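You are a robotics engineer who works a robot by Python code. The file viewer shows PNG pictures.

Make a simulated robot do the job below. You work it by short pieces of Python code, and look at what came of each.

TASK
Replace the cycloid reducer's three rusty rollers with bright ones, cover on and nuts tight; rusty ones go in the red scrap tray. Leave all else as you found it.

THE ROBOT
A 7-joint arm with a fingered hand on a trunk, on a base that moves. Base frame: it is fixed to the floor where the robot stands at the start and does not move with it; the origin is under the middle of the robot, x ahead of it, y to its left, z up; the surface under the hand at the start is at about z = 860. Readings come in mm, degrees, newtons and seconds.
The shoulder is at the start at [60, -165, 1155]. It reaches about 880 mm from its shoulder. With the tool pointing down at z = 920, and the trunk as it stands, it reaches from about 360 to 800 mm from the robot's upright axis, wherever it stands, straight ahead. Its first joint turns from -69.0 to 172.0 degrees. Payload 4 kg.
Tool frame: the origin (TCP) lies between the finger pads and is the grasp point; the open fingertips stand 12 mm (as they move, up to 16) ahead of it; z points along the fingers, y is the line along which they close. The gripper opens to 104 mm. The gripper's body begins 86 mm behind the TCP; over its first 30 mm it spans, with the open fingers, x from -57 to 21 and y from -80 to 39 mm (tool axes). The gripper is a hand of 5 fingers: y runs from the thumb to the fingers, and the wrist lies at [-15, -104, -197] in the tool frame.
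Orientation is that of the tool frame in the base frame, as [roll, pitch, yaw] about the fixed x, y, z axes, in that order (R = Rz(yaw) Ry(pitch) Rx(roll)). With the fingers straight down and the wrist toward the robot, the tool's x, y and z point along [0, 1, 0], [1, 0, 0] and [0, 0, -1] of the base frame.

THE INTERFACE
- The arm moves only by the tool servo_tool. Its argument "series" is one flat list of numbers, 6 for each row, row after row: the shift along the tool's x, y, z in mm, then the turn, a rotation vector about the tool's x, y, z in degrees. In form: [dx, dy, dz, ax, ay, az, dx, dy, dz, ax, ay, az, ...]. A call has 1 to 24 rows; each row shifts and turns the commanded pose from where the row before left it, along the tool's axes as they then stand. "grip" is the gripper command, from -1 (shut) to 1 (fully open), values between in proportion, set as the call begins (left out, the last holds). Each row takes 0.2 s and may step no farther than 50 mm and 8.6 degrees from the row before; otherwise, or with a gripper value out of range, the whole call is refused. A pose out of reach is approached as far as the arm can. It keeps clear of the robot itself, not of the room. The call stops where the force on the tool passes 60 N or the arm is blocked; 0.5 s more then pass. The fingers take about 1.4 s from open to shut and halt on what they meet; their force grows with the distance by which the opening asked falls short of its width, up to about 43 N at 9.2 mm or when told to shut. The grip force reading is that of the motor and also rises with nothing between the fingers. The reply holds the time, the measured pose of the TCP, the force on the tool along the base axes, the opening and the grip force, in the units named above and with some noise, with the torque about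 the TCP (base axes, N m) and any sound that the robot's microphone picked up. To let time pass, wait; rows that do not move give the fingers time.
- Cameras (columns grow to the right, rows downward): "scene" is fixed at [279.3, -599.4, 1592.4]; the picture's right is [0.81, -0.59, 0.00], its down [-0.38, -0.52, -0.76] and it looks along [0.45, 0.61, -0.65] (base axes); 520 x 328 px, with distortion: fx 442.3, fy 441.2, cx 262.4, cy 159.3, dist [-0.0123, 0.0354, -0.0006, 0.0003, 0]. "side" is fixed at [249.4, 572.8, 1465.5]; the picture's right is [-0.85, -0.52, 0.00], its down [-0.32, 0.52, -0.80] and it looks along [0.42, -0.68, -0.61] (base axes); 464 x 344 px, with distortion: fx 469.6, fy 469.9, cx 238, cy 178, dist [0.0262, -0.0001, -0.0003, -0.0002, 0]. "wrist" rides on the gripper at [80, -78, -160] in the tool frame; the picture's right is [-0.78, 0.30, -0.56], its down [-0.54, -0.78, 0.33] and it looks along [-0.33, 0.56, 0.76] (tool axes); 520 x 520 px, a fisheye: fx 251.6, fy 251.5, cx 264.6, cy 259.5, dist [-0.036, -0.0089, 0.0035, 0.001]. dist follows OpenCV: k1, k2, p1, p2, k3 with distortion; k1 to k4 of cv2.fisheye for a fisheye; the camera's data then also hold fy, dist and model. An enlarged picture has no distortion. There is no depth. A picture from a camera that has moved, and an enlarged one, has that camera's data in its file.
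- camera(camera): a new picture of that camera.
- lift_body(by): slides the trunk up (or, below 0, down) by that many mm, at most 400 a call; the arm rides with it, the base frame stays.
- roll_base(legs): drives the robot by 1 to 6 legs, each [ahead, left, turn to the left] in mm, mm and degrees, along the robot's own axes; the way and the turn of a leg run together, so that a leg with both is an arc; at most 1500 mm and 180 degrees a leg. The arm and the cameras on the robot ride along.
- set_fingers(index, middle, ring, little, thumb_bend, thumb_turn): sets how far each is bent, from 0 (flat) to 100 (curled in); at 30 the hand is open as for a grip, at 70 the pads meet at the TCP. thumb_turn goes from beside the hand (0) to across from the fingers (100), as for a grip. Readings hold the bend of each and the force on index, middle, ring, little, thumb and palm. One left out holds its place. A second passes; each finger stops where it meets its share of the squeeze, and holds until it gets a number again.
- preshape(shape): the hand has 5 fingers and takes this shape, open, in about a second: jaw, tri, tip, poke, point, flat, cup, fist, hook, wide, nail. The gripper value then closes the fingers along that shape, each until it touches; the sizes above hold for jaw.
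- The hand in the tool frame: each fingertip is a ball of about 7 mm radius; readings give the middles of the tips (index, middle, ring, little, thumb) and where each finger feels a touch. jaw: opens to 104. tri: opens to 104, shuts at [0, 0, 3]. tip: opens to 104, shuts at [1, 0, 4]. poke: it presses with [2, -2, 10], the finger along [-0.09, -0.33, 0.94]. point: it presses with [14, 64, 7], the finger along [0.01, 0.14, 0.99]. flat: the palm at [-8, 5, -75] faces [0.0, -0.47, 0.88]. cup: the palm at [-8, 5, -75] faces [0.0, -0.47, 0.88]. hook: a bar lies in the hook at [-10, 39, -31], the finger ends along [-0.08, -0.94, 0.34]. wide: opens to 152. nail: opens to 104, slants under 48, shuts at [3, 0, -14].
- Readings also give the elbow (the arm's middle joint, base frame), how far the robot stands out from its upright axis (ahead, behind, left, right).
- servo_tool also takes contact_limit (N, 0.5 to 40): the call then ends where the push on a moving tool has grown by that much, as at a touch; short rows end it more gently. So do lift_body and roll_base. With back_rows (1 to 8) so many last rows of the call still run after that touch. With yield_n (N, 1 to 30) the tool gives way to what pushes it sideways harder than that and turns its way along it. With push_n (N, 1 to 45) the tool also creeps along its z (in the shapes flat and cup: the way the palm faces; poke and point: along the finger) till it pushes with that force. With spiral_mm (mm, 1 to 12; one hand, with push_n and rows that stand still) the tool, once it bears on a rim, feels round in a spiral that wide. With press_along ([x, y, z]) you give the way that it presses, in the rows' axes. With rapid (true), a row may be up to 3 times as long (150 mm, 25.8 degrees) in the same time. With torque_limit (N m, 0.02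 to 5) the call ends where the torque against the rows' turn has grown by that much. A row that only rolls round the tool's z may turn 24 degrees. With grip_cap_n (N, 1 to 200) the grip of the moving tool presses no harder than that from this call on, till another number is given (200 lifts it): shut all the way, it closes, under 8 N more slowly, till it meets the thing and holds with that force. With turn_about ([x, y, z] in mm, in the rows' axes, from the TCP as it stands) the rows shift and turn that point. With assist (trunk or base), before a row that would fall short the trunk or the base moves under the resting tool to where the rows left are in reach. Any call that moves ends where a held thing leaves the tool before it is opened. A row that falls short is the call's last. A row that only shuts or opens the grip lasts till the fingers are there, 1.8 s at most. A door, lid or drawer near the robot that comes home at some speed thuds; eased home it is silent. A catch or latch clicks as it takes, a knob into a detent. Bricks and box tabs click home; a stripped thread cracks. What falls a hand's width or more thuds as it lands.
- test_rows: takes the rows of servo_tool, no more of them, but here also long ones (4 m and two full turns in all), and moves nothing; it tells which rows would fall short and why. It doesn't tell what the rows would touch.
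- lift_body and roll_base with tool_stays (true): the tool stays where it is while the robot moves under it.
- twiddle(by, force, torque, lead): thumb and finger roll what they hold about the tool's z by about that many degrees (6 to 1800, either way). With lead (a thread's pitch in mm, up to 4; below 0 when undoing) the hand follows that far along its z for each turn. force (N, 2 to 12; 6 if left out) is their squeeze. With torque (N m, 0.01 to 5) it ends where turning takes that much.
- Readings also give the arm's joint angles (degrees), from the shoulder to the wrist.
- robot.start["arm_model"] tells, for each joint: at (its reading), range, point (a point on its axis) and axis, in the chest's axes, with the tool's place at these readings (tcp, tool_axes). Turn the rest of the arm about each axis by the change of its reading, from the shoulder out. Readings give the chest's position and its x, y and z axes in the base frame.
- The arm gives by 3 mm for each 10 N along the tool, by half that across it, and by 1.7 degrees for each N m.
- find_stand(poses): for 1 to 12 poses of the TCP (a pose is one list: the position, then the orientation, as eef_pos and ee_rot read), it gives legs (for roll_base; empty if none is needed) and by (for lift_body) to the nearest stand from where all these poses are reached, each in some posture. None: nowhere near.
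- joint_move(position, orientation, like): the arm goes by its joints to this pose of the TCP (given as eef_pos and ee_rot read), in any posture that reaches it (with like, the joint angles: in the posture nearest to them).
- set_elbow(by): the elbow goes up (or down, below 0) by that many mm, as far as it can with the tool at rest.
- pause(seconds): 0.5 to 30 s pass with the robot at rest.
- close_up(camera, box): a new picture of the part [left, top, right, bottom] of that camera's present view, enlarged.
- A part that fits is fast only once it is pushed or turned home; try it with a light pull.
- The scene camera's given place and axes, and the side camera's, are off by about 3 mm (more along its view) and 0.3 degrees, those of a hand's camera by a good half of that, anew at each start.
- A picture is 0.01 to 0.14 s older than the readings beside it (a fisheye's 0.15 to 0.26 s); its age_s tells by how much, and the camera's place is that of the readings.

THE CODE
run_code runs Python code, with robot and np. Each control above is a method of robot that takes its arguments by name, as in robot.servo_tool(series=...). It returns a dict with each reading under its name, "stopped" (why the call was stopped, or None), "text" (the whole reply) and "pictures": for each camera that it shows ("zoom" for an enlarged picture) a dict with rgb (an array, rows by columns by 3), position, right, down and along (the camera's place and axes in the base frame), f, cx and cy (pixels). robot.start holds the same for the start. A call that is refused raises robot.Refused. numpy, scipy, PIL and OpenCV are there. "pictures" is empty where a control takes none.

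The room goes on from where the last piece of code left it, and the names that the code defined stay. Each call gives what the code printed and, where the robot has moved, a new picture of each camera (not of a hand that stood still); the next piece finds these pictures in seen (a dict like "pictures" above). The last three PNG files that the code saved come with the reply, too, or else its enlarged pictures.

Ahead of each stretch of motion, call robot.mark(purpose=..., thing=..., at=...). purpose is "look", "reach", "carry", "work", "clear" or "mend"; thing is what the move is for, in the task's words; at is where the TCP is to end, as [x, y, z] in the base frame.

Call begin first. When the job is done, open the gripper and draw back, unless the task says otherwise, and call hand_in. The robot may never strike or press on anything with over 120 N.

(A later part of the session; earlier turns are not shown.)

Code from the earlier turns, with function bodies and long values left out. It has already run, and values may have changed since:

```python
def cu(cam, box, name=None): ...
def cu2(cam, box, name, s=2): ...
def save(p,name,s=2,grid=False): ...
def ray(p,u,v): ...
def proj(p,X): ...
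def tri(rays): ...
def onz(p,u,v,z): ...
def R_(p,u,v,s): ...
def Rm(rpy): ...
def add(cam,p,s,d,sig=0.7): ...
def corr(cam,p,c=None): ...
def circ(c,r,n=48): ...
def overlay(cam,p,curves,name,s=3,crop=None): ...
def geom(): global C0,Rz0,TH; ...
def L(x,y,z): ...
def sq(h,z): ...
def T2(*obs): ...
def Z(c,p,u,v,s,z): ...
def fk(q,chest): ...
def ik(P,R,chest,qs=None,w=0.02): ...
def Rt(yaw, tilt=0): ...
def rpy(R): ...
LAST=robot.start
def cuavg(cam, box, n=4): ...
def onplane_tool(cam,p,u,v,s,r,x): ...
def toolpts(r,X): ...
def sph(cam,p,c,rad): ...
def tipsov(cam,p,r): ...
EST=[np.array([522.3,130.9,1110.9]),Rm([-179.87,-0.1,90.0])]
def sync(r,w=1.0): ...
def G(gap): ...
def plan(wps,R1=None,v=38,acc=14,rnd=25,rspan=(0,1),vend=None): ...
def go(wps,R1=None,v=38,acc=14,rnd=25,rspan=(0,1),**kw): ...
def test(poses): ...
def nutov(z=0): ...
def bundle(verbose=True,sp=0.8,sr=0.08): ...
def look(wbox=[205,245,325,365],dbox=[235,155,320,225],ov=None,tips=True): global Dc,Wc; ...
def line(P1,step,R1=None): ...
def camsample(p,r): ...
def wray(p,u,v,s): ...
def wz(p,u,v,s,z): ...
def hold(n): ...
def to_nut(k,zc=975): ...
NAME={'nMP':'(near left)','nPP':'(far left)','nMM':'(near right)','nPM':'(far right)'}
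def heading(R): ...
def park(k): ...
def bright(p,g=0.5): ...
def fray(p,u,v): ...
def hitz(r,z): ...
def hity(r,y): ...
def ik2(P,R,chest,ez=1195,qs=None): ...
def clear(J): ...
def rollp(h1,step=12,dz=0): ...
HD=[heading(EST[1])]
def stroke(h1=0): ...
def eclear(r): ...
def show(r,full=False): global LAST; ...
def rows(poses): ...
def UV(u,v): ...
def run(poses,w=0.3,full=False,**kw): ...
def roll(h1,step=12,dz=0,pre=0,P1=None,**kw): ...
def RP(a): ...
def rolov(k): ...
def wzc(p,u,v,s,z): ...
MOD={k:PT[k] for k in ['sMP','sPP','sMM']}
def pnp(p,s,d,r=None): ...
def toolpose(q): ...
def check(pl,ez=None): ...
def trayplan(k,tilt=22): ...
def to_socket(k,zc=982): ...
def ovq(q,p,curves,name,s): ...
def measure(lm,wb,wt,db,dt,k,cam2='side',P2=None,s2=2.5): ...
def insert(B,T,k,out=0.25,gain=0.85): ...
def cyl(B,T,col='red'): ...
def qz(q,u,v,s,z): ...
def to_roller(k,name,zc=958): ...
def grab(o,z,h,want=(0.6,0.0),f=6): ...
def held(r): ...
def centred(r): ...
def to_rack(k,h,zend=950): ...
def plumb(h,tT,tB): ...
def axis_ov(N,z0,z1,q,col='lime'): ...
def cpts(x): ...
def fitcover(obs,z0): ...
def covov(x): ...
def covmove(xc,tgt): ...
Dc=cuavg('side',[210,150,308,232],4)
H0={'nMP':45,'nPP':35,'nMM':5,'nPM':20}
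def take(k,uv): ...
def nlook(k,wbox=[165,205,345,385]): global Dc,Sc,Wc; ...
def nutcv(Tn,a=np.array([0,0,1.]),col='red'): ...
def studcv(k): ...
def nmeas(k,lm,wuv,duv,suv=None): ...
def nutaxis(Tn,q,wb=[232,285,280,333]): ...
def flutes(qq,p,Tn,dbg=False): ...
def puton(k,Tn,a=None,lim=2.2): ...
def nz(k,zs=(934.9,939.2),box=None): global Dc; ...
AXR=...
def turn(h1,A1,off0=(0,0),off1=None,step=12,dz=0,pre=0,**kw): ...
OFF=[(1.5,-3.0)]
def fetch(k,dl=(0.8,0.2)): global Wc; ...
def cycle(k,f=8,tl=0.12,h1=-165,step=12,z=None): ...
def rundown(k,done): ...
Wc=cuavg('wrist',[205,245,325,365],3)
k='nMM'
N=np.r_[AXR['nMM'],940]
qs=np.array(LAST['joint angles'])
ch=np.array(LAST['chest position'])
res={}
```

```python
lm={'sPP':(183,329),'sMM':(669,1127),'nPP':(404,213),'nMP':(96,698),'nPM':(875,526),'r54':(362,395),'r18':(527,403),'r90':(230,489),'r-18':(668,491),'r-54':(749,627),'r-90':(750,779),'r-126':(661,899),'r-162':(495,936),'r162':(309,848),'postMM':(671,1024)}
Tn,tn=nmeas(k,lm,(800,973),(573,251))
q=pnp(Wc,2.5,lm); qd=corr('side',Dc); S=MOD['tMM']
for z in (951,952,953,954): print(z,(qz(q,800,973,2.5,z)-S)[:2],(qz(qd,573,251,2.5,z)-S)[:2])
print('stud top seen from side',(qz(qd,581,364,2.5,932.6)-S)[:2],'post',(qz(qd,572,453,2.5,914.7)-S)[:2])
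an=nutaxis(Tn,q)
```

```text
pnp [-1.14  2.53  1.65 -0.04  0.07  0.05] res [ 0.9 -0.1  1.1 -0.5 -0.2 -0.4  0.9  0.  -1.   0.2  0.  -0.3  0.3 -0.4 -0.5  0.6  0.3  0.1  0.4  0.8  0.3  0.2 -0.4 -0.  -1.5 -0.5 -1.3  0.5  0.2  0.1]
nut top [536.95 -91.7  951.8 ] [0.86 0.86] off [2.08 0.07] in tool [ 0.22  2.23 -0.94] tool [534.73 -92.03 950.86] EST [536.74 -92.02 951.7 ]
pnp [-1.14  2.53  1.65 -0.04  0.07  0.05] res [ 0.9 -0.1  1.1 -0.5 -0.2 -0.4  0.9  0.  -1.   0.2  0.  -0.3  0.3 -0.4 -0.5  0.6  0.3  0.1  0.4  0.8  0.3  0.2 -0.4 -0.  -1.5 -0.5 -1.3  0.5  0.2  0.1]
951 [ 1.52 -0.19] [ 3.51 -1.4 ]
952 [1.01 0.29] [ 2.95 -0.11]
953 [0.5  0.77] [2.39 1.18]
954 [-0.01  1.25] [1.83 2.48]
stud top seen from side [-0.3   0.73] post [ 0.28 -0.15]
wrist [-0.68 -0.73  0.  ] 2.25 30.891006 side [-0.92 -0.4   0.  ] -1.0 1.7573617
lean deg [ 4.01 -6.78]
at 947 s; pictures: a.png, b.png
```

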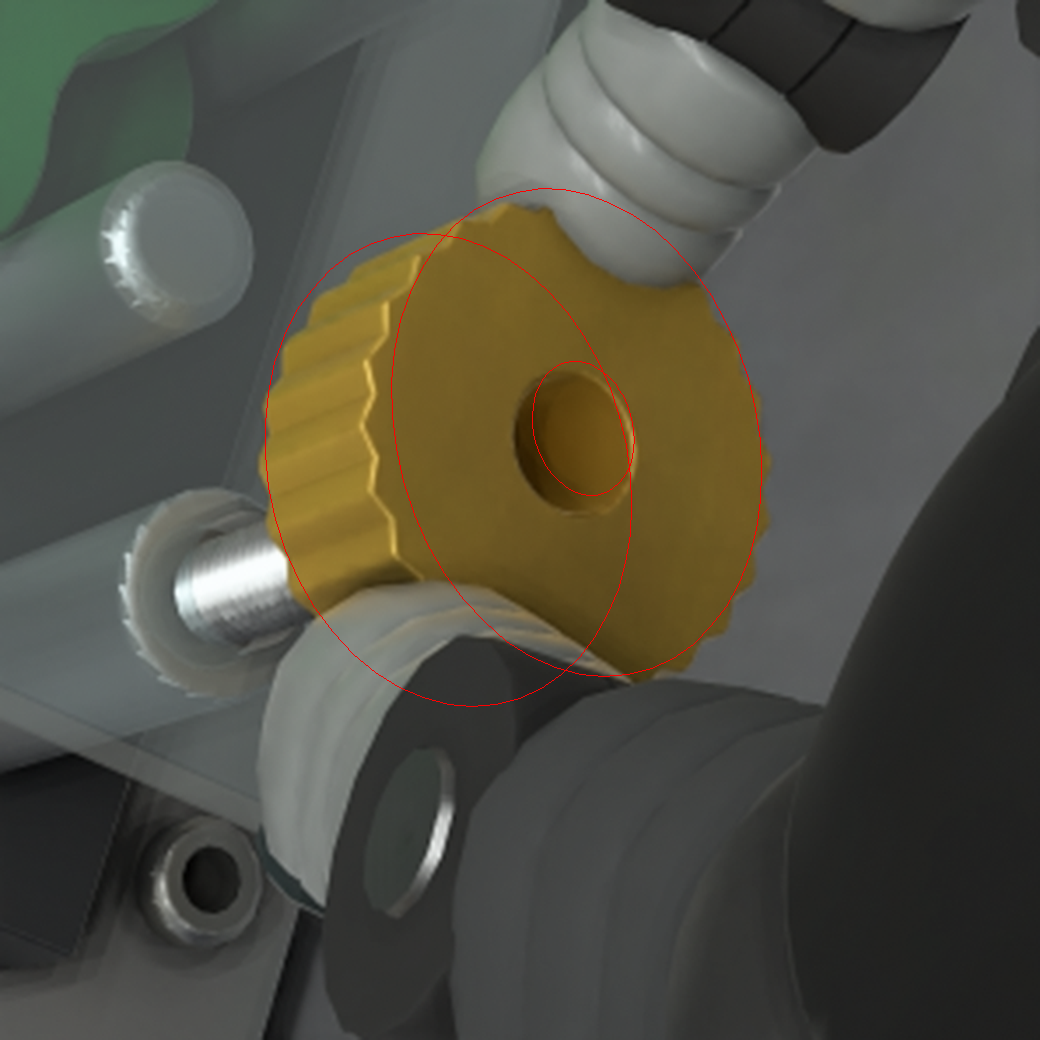

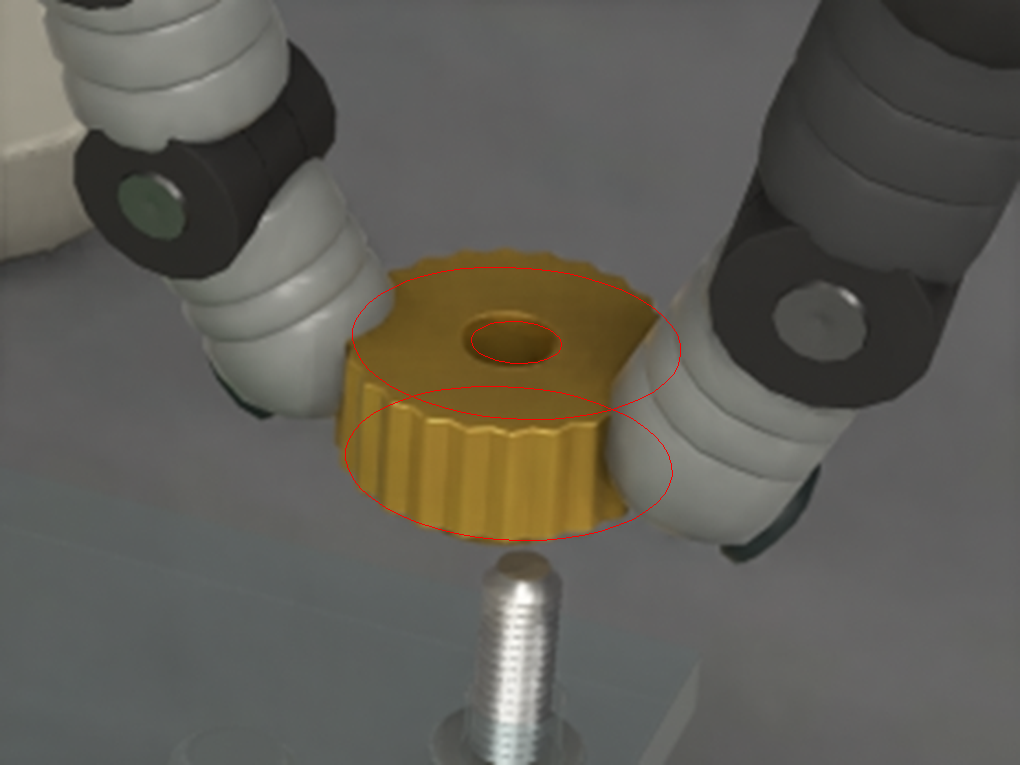

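```python
r=show(robot.pause(seconds=0.6)); nlook(k,[140,150,340,350])
```

```text
t 947.3 pos [536.7, -91.0, 951.8] rot [-179.8, 0.2, 92.8] F [-1.1, 0.1, 0.2] T [0.05, -0.03, -0.02] gap 18.5 ff 6.8 6.7 clr 103 stop None []
at 947 s; pictures: scene, wrist, side, a.png, b.png, c.png
```

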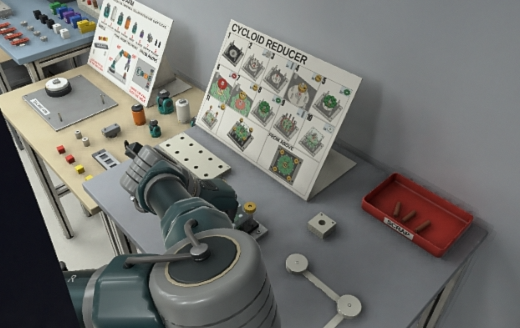

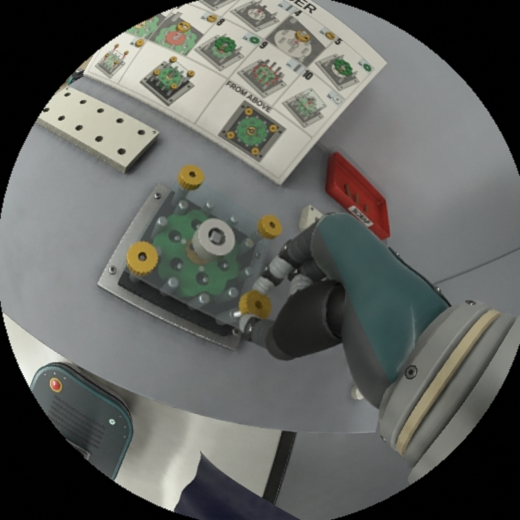

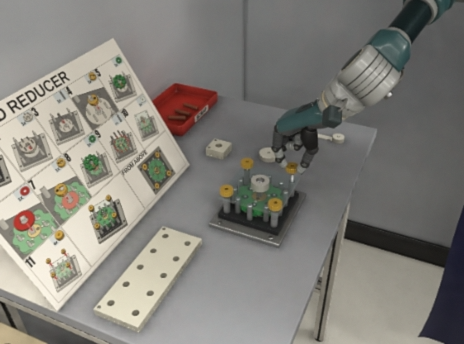

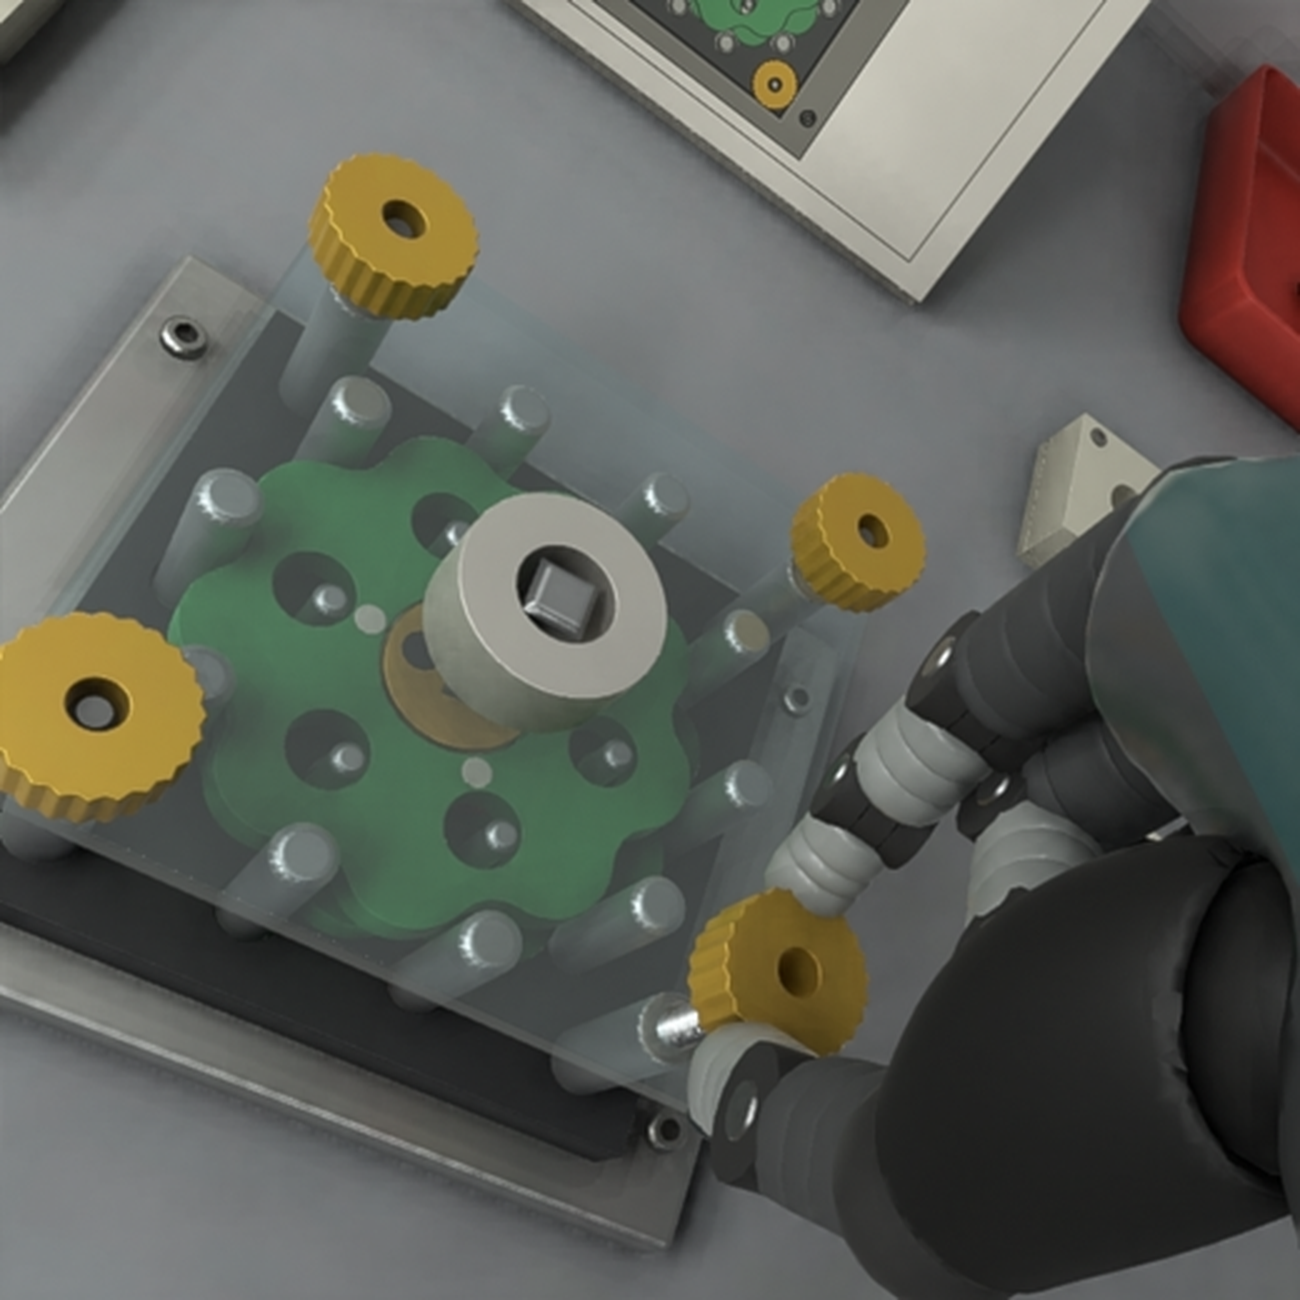

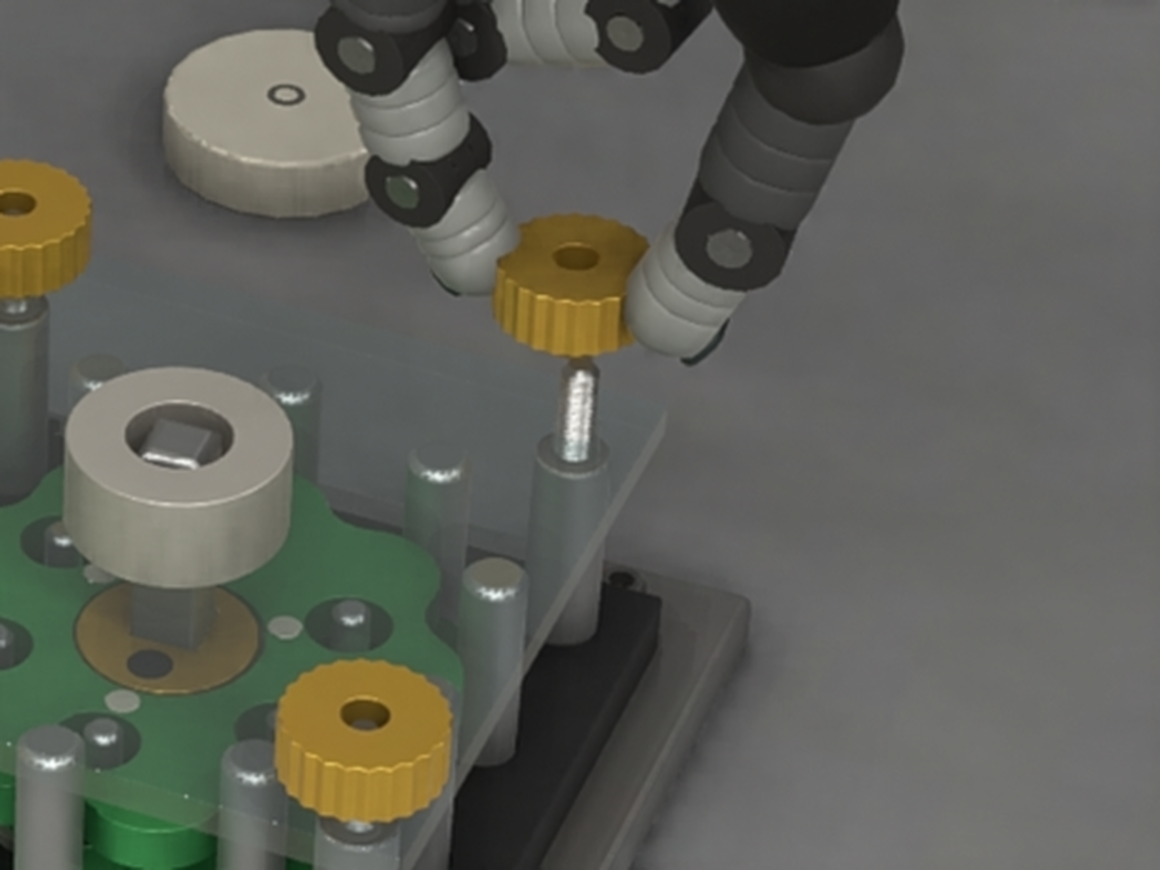

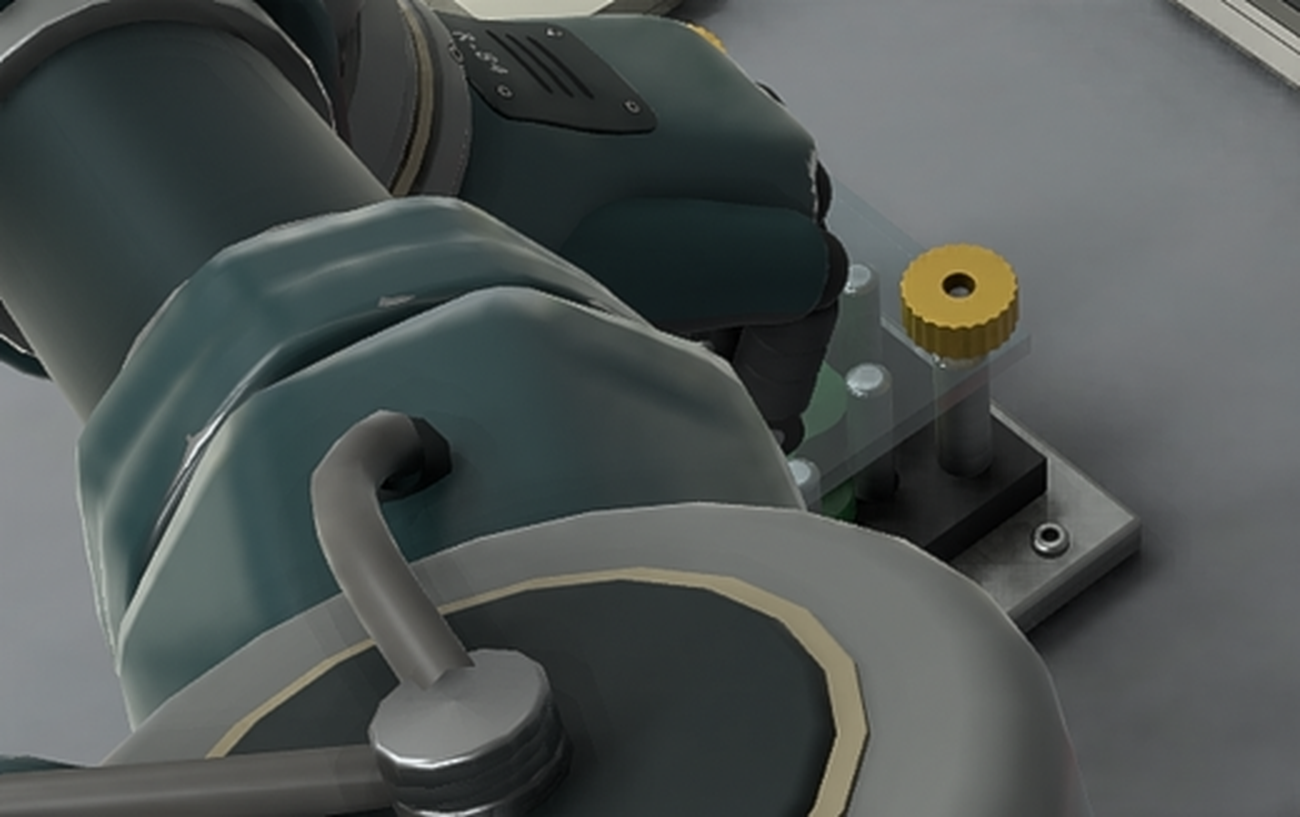

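```python
lm={'sPP':(183,334),'sMM':(668,1130),'nPP':(404,218),'nMP':(97,703),'nPM':(874,531),'r54':(362,400),'r18':(526,407),'r90':(231,494),'r-18':(667,495),'r-54':(748,631),'r-90':(749,783),'r-126':(660,903),'r-162':(495,940),'r162':(310,852),'postMM':(670,1028)}
Tn,tn=nmeas(k,lm,(800,973),(576,256))
q=pnp(Wc,2.5,lm); qd=corr('side',Dc); S=MOD['tMM']
for z in (950,951,952,953): print(z,(qz(q,800,973,2.5,z)-S)[:2],(qz(qd,576,256,2.5,z)-S)[:2])
e=tri([R_(q,800,973,2.5),R_(qd,576,256,2.5)])[1][0]
if e<0.45:
    r=puton(k,Tn); nz(k); Wc=cuavg('wrist',[205,245,325,365],3); save(Wc,'a.png',2)
```

```text
pnp [-0.78  0.85  0.42  0.03  0.11  0.08] res [ 1.2 -0.4  1.1 -0.6 -0.1 -0.2  0.7  0.3 -1.  -0.1  0.1 -0.3  0.7 -0.2 -0.7  0.5  0.5  0.1  0.5  0.8  0.3  0.1 -0.3 -0.1 -1.7 -0.5 -1.8  0.6  0.1 -0. ]
nut top [537.11 -91.82 951.28] [0.14 0.14] off [ 2.24 -0.05] in tool [-0.27  2.05  0.34] tool [535.06 -91.64 951.61] EST [536.74 -92.02 951.7 ]
pnp [-0.78  0.85  0.42  0.03  0.11  0.08] res [ 1.2 -0.4  1.1 -0.6 -0.1 -0.2  0.7  0.3 -1.  -0.1  0.1 -0.3  0.7 -0.2 -0.7  0.5  0.5  0.1  0.5  0.8  0.3  0.1 -0.3 -0.1 -1.7 -0.5 -1.8  0.6  0.1 -0. ]
950 [ 2.74 -0.64] [ 3.12 -1.77]
951 [ 2.23 -0.16] [ 2.56 -0.47]
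952 [1.72 0.32] [2.   0.82]
953 [1.21 0.8 ] [1.44 2.11]
t 950.5 pos [534.9, -91.7, 939.1] rot [-179.8, 0.2, 92.8] F [2.1, -0.4, -0.9] T [-0.02, 0.0, -0.01] gap 18.4 ff 7.6 6.2 clr 108 stop stopped in row 14: the force on the tool changed by as much as was asked; the commanded pose now lies on the row's line, as far along as the tool got []
nut top should be 938.6769332915273 [1.5, 16.8, 4.5] [1.3, -13.9, 3.2]
at 951 s; pictures: scene, wrist, side, b.png, a.png
```

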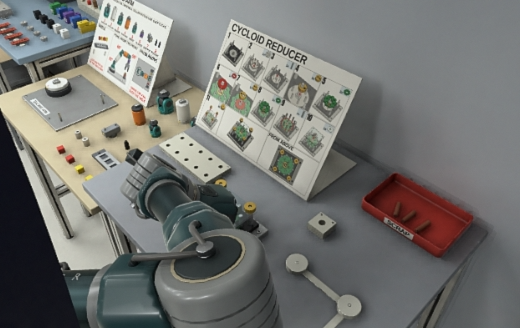

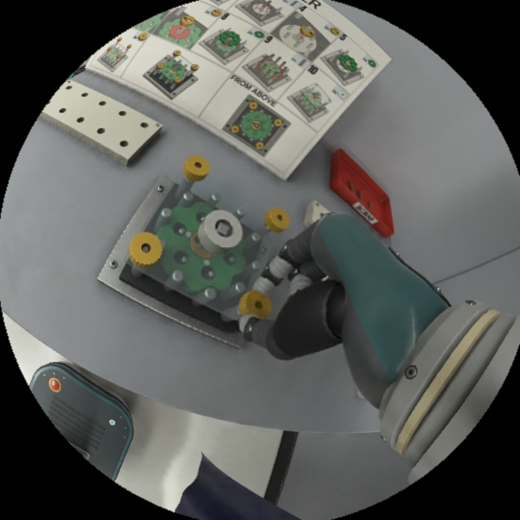

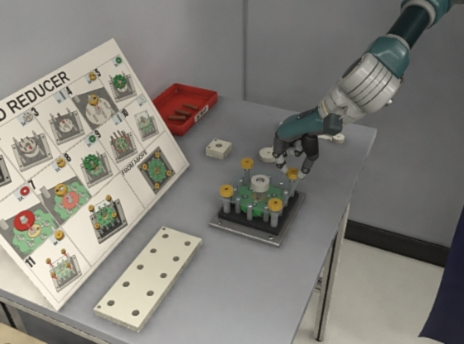

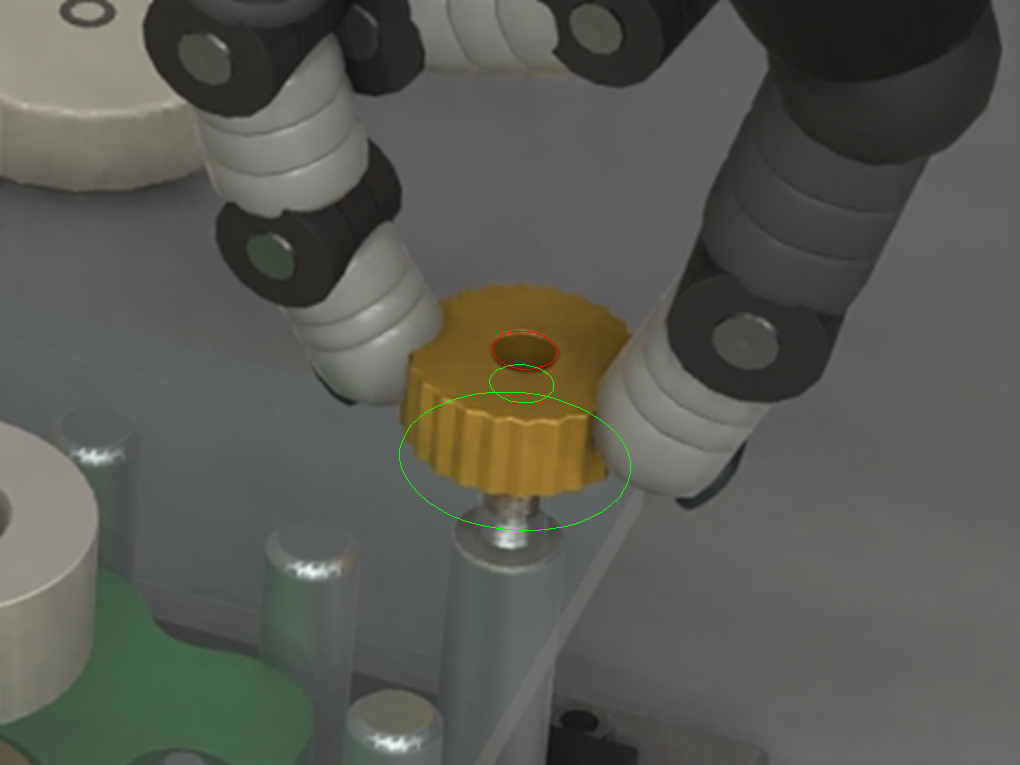

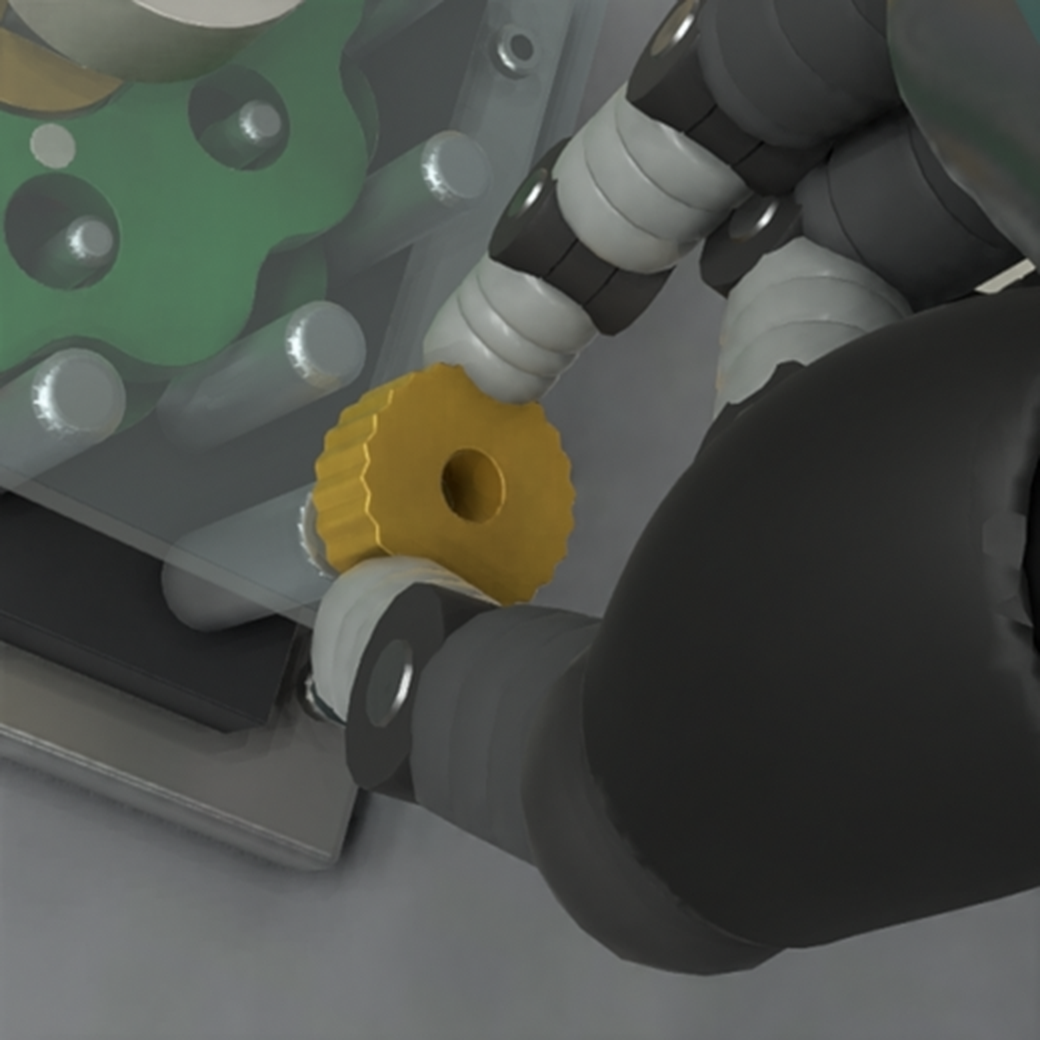

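```python
HD[0]=heading(EST[1]); print(HD,EST[0])
robot.mark(purpose='work',thing='screw on nut '+NAME[k],at=[float(AXR[k][0]),float(AXR[k][1]),935.0])
OFF[0]=(0.2,1.8)
r=turn(-165,AXR[k],OFF[0],dz=-0.5,w=0.1,torque_limit=0.12)
if not r['stopped']: r=cycle(k,z=938.5)
print(EST[0],r['fingertips'][0],r['fingertips'][4])
nz(k); Wc=cuavg('wrist',[205,245,325,365],3); save(Wc,'a.png',2)
```

```text
[np.float64(2.93986397529661)] [534.58 -91.92 939.1 ]
t 954.0 pos [538.2, -91.5, 939.3] rot [179.7, -0.2, -74.9] F [0.1, -4.2, -1.3] T [-0.04, -0.03, 0.02] gap 18.2 ff 7.9 6.7 clr 221 stop None []
t 958.1 pos [538.0, -92.2, 939.7] rot [180.0, 0.0, 93.3] F [0.1, -0.7, -0.3] T [0.02, 0.03, 0.0] gap 36.1 ff 0.1 0.0 clr 110 stop None []
t 959.8 pos [538.4, -92.5, 939.6] rot [180.0, -0.1, 93.3] F [-0.8, 0.1, 0.2] T [0.04, -0.02, 0.03] gap 18.0 ff 7.2 6.8 clr 109 stop None []
t 963.3 pos [535.9, -91.9, 939.3] rot [179.7, -0.2, -75.0] F [-0.9, -3.5, 1.8] T [0.01, 0.01, 0.01] gap 18.7 ff 8.8 6.6 clr 220 stop None []
[535.91 -91.94 938.36] [-0.6, 15.3, 4.2] [0.5, -17.1, 2.9]
at 963 s; pictures: scene, wrist, side, b.png, a.png
```

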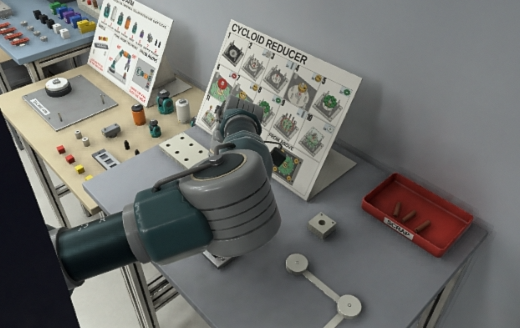

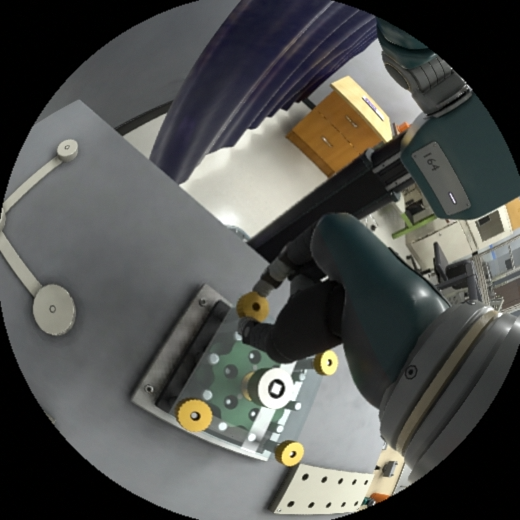

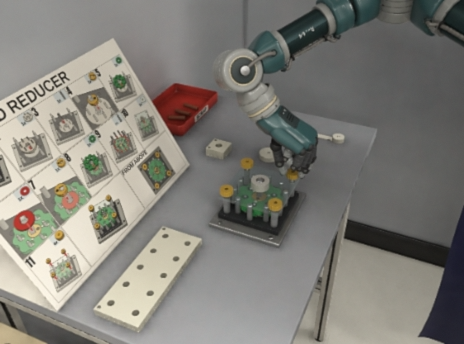

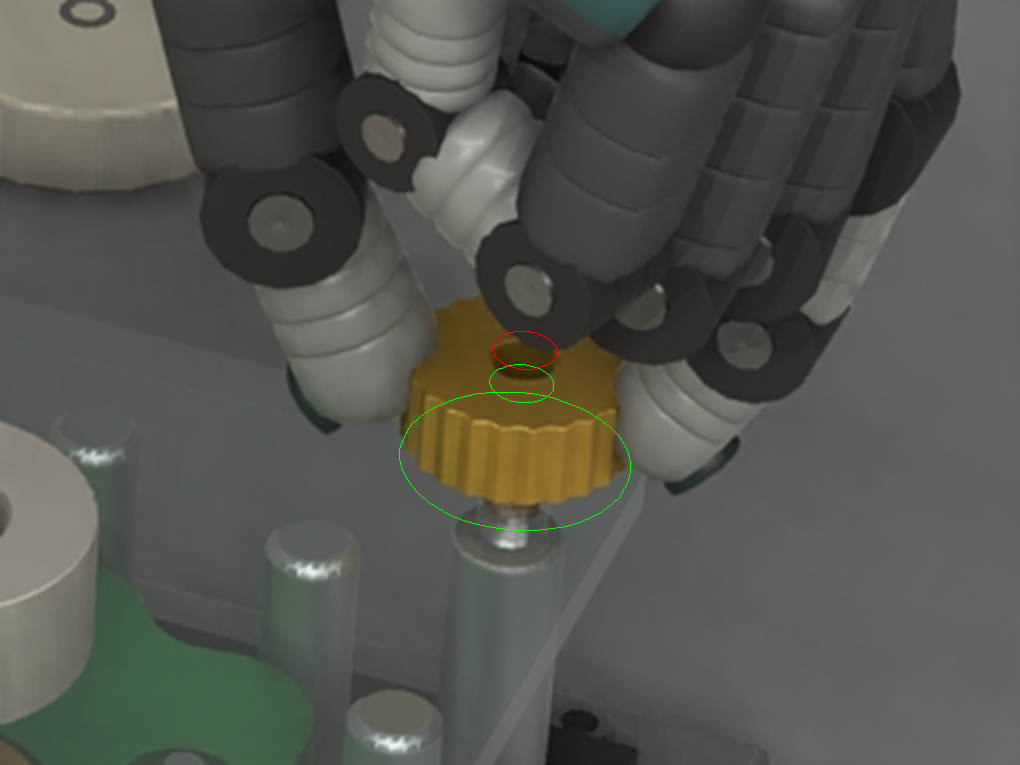

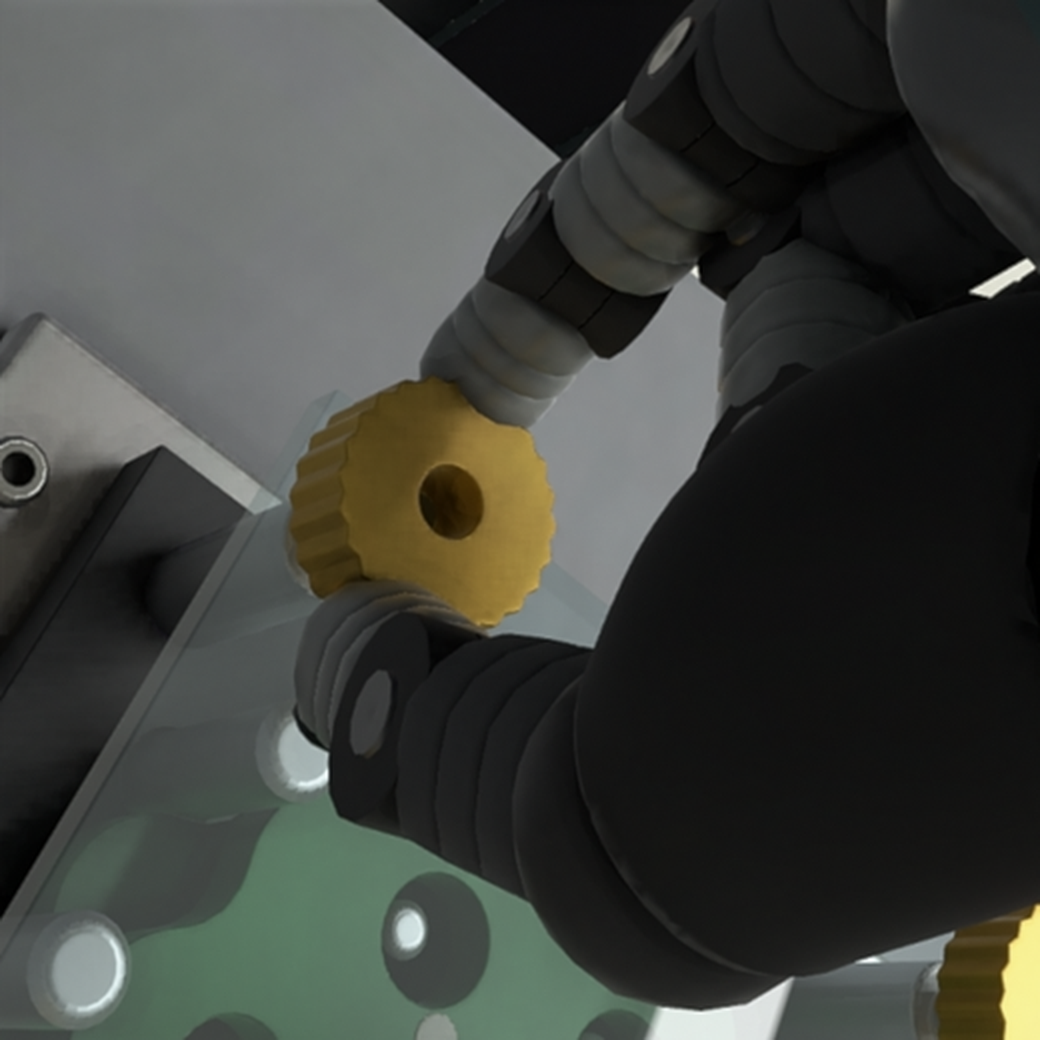

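```python
AXR[k]=AXR[k]+[0,-0.5]
r=rundown(k,336)
nz(k); Wc=cuavg('wrist',[205,245,325,365],3); save(Wc,'a.png',2)
```

```text
t 966.8 pos [536.6, -92.1, 939.1] rot [179.9, 0.1, 93.1] F [-0.2, -0.4, -0.3] T [-0.01, -0.01, 0.02] gap 33.2 ff 0.0 0.0 clr 108 stop None []
t 968.3 pos [536.6, -92.0, 938.6] rot [179.8, -0.1, 92.8] F [0.6, 0.2, 0.8] T [-0.03, 0.0, 0.01] gap 20.9 ff 7.3 6.6 clr 107 stop None []
t 971.8 pos [535.8, -91.0, 939.2] rot [179.8, 0.0, -74.9] F [0.5, 0.3, 1.1] T [0.01, 0.03, 0.06] gap 18.8 ff 6.8 6.3 clr 222 stop None []
t 975.3 pos [536.7, -91.3, 938.6] rot [-180.0, 0.2, 93.0] F [0.0, 0.5, 0.7] T [0.01, 0.03, 0.02] gap 34.9 ff 0.0 0.0 clr 109 stop None []
t 976.8 pos [537.9, -93.6, 938.4] rot [179.9, -0.1, 92.7] F [0.6, 0.1, -1.2] T [0.04, -0.02, 0.02] gap 19.8 ff 6.9 6.1 clr 107 stop None []
t 980.3 pos [536.1, -92.9, 938.7] rot [179.7, -0.1, -75.0] F [-0.1, 1.2, 1.2] T [0.0, 0.0, 0.04] gap 17.6 ff 7.1 6.9 clr 222 stop None []
t 983.8 pos [537.2, -91.4, 936.7] rot [179.9, 0.4, 93.5] F [0.3, -0.3, 0.2] T [-0.01, 0.0, 0.0] gap 34.3 ff 0.0 0.0 clr 112 stop None []
t 985.3 pos [537.0, -93.2, 936.3] rot [-179.8, 0.2, 93.2] F [1.4, 0.2, 0.2] T [0.02, -0.01, 0.04] gap 18.5 ff 7.2 6.9 clr 110 stop None []
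t 988.7 pos [535.3, -92.1, 936.1] rot [-179.9, 0.3, -75.2] F [1.8, -0.7, 1.2] T [0.04, -0.03, 0.03] gap 17.6 ff 6.6 7.7 clr 221 stop None []
t 992.3 pos [537.3, -91.1, 937.2] rot [180.0, -0.1, 93.3] F [-1.6, 0.1, 0.1] T [0.01, 0.02, 0.01] gap 34.6 ff 0.1 0.1 clr 107 stop None []
t 993.8 pos [538.1, -91.7, 937.2] rot [-180.0, -0.2, 93.0] F [1.3, 0.1, 0.8] T [-0.02, -0.02, 0.07] gap 17.1 ff 8.6 6.7 clr 107 stop None []
t 997.2 pos [535.1, -91.3, 935.8] rot [179.7, 0.2, -75.2] F [-0.5, 0.6, 0.0] T [0.0, 0.02, 0.04] gap 16.5 ff 8.4 7.6 clr 219 stop None []
t 1001.3 pos [536.6, -92.9, 935.8] rot [-179.8, 0.0, 92.9] F [-0.3, 0.6, -0.7] T [0.01, 0.02, -0.03] gap 34.6 ff 0.0 0.0 clr 109 stop None []
t 1002.7 pos [536.6, -92.9, 935.4] rot [-179.9, 0.0, 92.8] F [2.5, -1.1, -0.1] T [-0.01, 0.01, -0.02] gap 19.3 ff 3.9 2.3 clr 109 stop None []
t 1006.2 pos [535.0, -92.7, 933.6] rot [179.7, 0.3, -75.3] F [0.1, 2.5, 0.5] T [-0.02, 0.0, 0.02] gap 18.3 ff 6.3 7.7 clr 221 stop None []
t 1009.9 pos [536.8, -93.2, 934.5] rot [-179.9, 0.0, 93.1] F [0.3, 0.3, -1.2] T [0.02, -0.01, 0.05] gap 34.0 ff 0.0 0.0 clr 108 stop None []
t 1011.4 pos [536.8, -93.3, 936.3] rot [-179.9, -0.2, 93.1] F [1.9, 0.7, 0.0] T [-0.04, -0.02, -0.01] gap 16.1 ff 8.6 6.7 clr 107 stop None []
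t 1014.8 pos [535.0, -92.2, 934.8] rot [179.6, 0.0, -75.1] F [0.0, 3.5, 0.1] T [0.0, -0.02, 0.01] gap 15.5 ff 6.4 7.7 clr 220 stop None []
t 1018.5 pos [536.8, -93.9, 935.0] rot [-179.9, 0.3, 93.2] F [0.1, -0.5, 0.1] T [-0.02, -0.01, 0.0] gap 31.8 ff 0.1 0.0 clr 108 stop None []
t 1019.8 pos [537.6, -95.5, 933.3] rot [-179.8, 0.3, 92.7] F [2.0, -2.7, -0.1] T [-0.02, -0.05, 0.01] gap 15.3 ff 16.1 13.4 clr 110 stop None []
t 1023.9 pos [531.9, -96.2, 937.0] rot [179.6, 0.0, -75.0] F [-5.3, -4.8, 6.6] T [0.21, 0.02, 0.03] gap 3.2 ff 24.9 23.9 clr 216 stop None []
t 1028.2 pos [539.3, -92.7, 933.1] rot [180.0, -0.4, 93.1] F [-0.6, 0.1, -1.2] T [0.0, 0.04, -0.01] gap 33.1 ff 0.0 0.1 clr 109 stop None []
t 1030.4 pos [537.1, -94.1, 934.0] rot [-179.9, -0.3, 93.0] F [0.6, -1.8, 0.7] T [-0.02, -0.05, 0.0] gap 12.9 ff 14.3 14.9 clr 108 stop None []
t 1034.1 pos [549.3, -97.6, 933.9] rot [-179.7, -1.6, -27.9] F [11.2, -6.9, -2.5] T [-0.04, -0.02, 0.04] gap 3.7 ff 0.0 0.0 clr 238 stop stopped in row 15: the held thing left the tool; the commanded pose is now the measured one ['stopped in row 15: the held thing left the tool; the commanded pose is now the measured one']
turned 1632.891623431893 deg; heading -117.89162343189304 [549.3 -97.6 933.9] [2.7, 0.6, 1.7] [7.2, -0.6, -1.0] [0.0, 0.0, 0.0, 0.0, 0.0, 0.0]
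at 1034 s; pictures: scene, wrist, side, b.png, a.png
```

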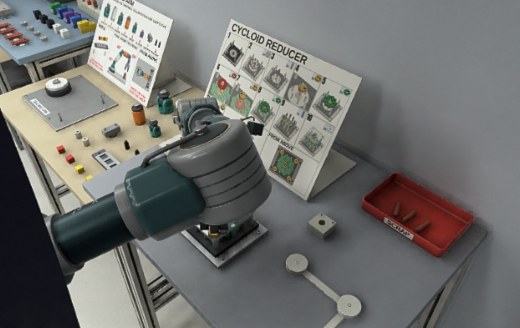

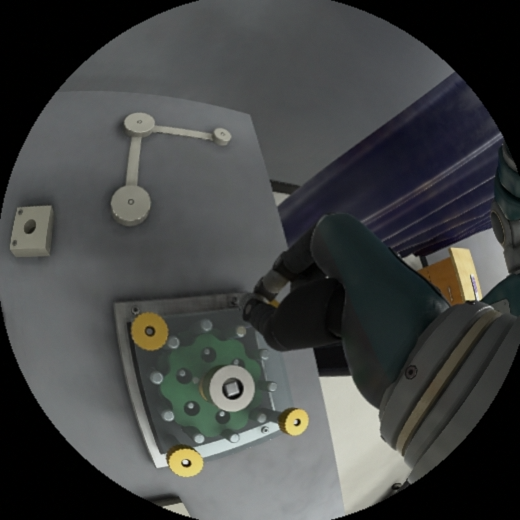

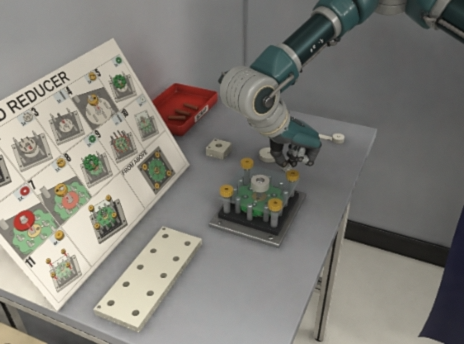

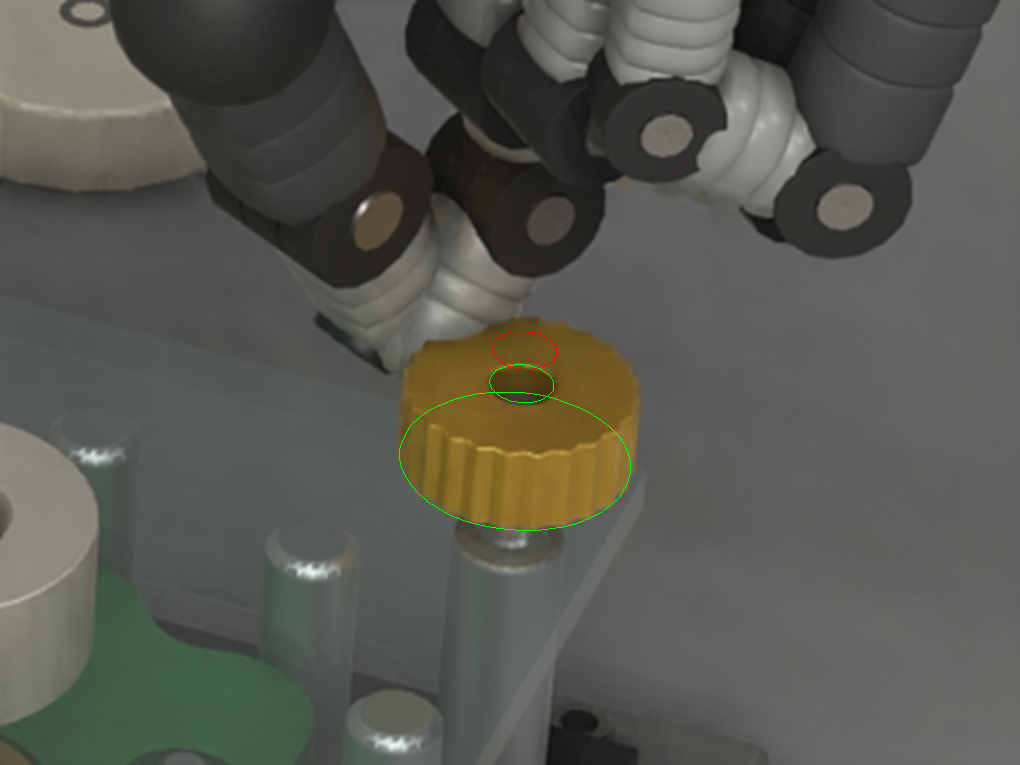

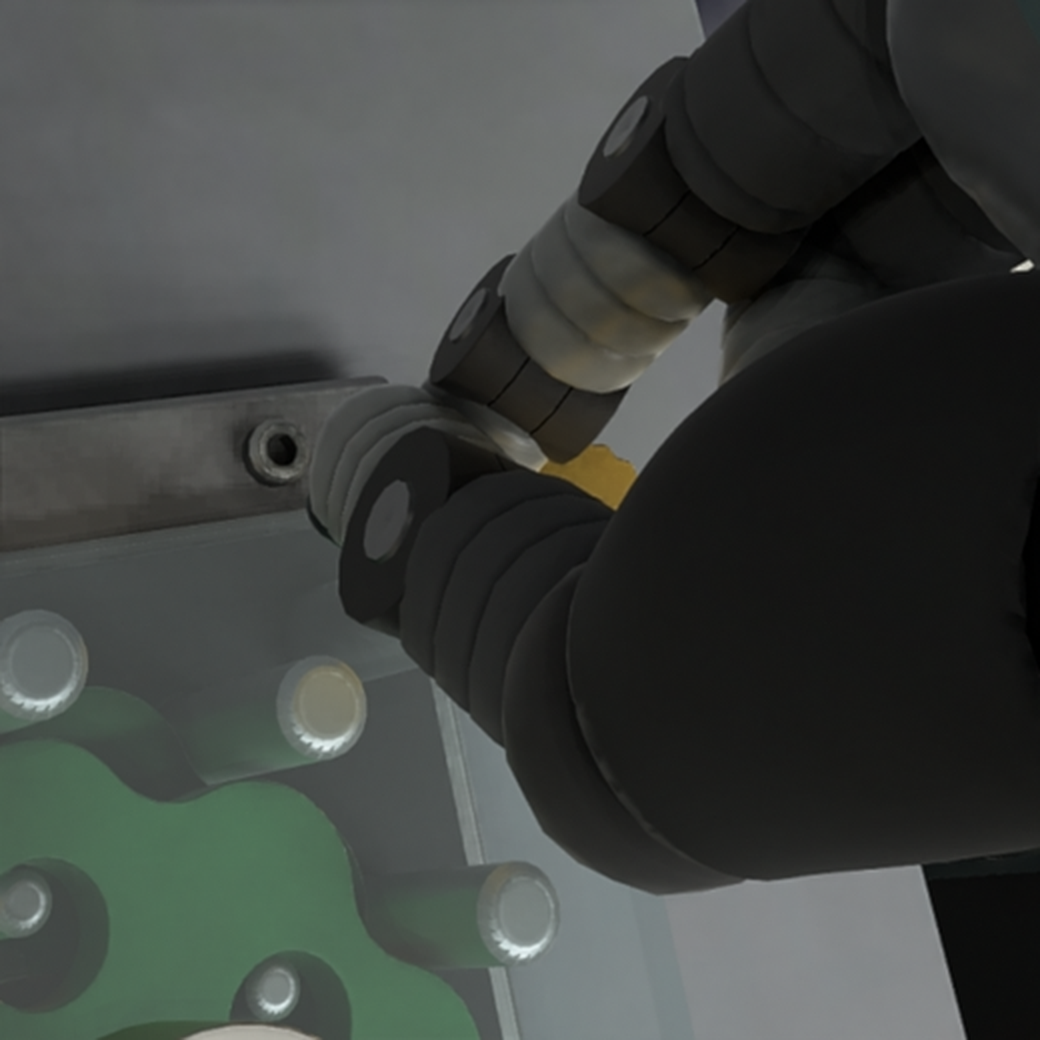

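```python
Zm0=cuavg('side',[278,165,308,188],6)
AXR[k]=np.array([536.6,-92.2])
robot.mark(purpose='mend',thing='regrip nut '+NAME[k],at=[536.6,-92.2,934.2])
P=EST[0].copy(); R=EST[1].copy()
r=run([(P+[1.5,-0.8,2],R),(P+[2.5,-1.3,8],R),(P+[2.5,-1.3,15],R),(P+[2,-1,19],R)],w=0.7,grip_cap_n=8)
print(r['fingertips'][0],r['fingertips'][4],r['finger forces'])
if np.linalg.norm(r['contact_force'])<3 and r['eef_pos'][2]>947:
    R=Rt(-30); N=np.r_[AXR[k],934.3]-R@[0.4,-0.5,0]
    pl=plan([[N[0],N[1],954],N],R,v=6,acc=3,rnd=5,rspan=(0,0.55)); check(pl)
    r=run(pl,grip=G(35)); r=show(robot.pause(seconds=0.5)); HD[0]=-30; OFF[0]=(0.4,-0.5)
nz(k); Wc=cuavg('wrist',[205,245,325,365],3); save(Wc,'a.png',2)
```

```text
t 1035.4 pos [548.7, -95.9, 954.4] rot [-179.7, -1.0, -27.8] F [0.1, 0.2, 0.6] T [0.02, 0.0, -0.02] gap 0.0 ff 0.1 0.0 clr 237 stop None []
[3.8, 1.9, 4.3] [0.5, -5.8, 2.9] [0.1, 0.1, 0.0, 0.0, 0.0, 0.1]
28 rows; clearance [237, 236, 234, 229, 221, 208, 191, 168, 169, 170, 171, 172, 173, 173, 173] max err 0.0 [ 113.   34. -121.  131. -117.   86.  -52.]
t 1040.6 pos [535.1, -94.0, 935.6] rot [-179.9, 0.1, 59.9] F [-0.2, -0.1, 0.1] T [0.0, -0.04, 0.01] gap 36.8 ff 0.1 0.0 clr 178 stop None []
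t 1041.6 pos [535.5, -93.4, 935.1] rot [-179.9, 0.1, 59.9] F [0.4, 0.8, 0.2] T [0.01, 0.01, 0.0] gap 36.8 ff 0.0 0.0 clr 179 stop None []
t 1042.1 pos [535.6, -93.4, 935.1] rot [-179.9, 0.1, 59.9] F [0.3, -0.4, -0.2] T [0.03, 0.0, -0.01] gap 36.8 ff 0.0 0.0 clr 179 stop None []
at 1042 s; pictures: scene, wrist, side, b.png, a.png
```

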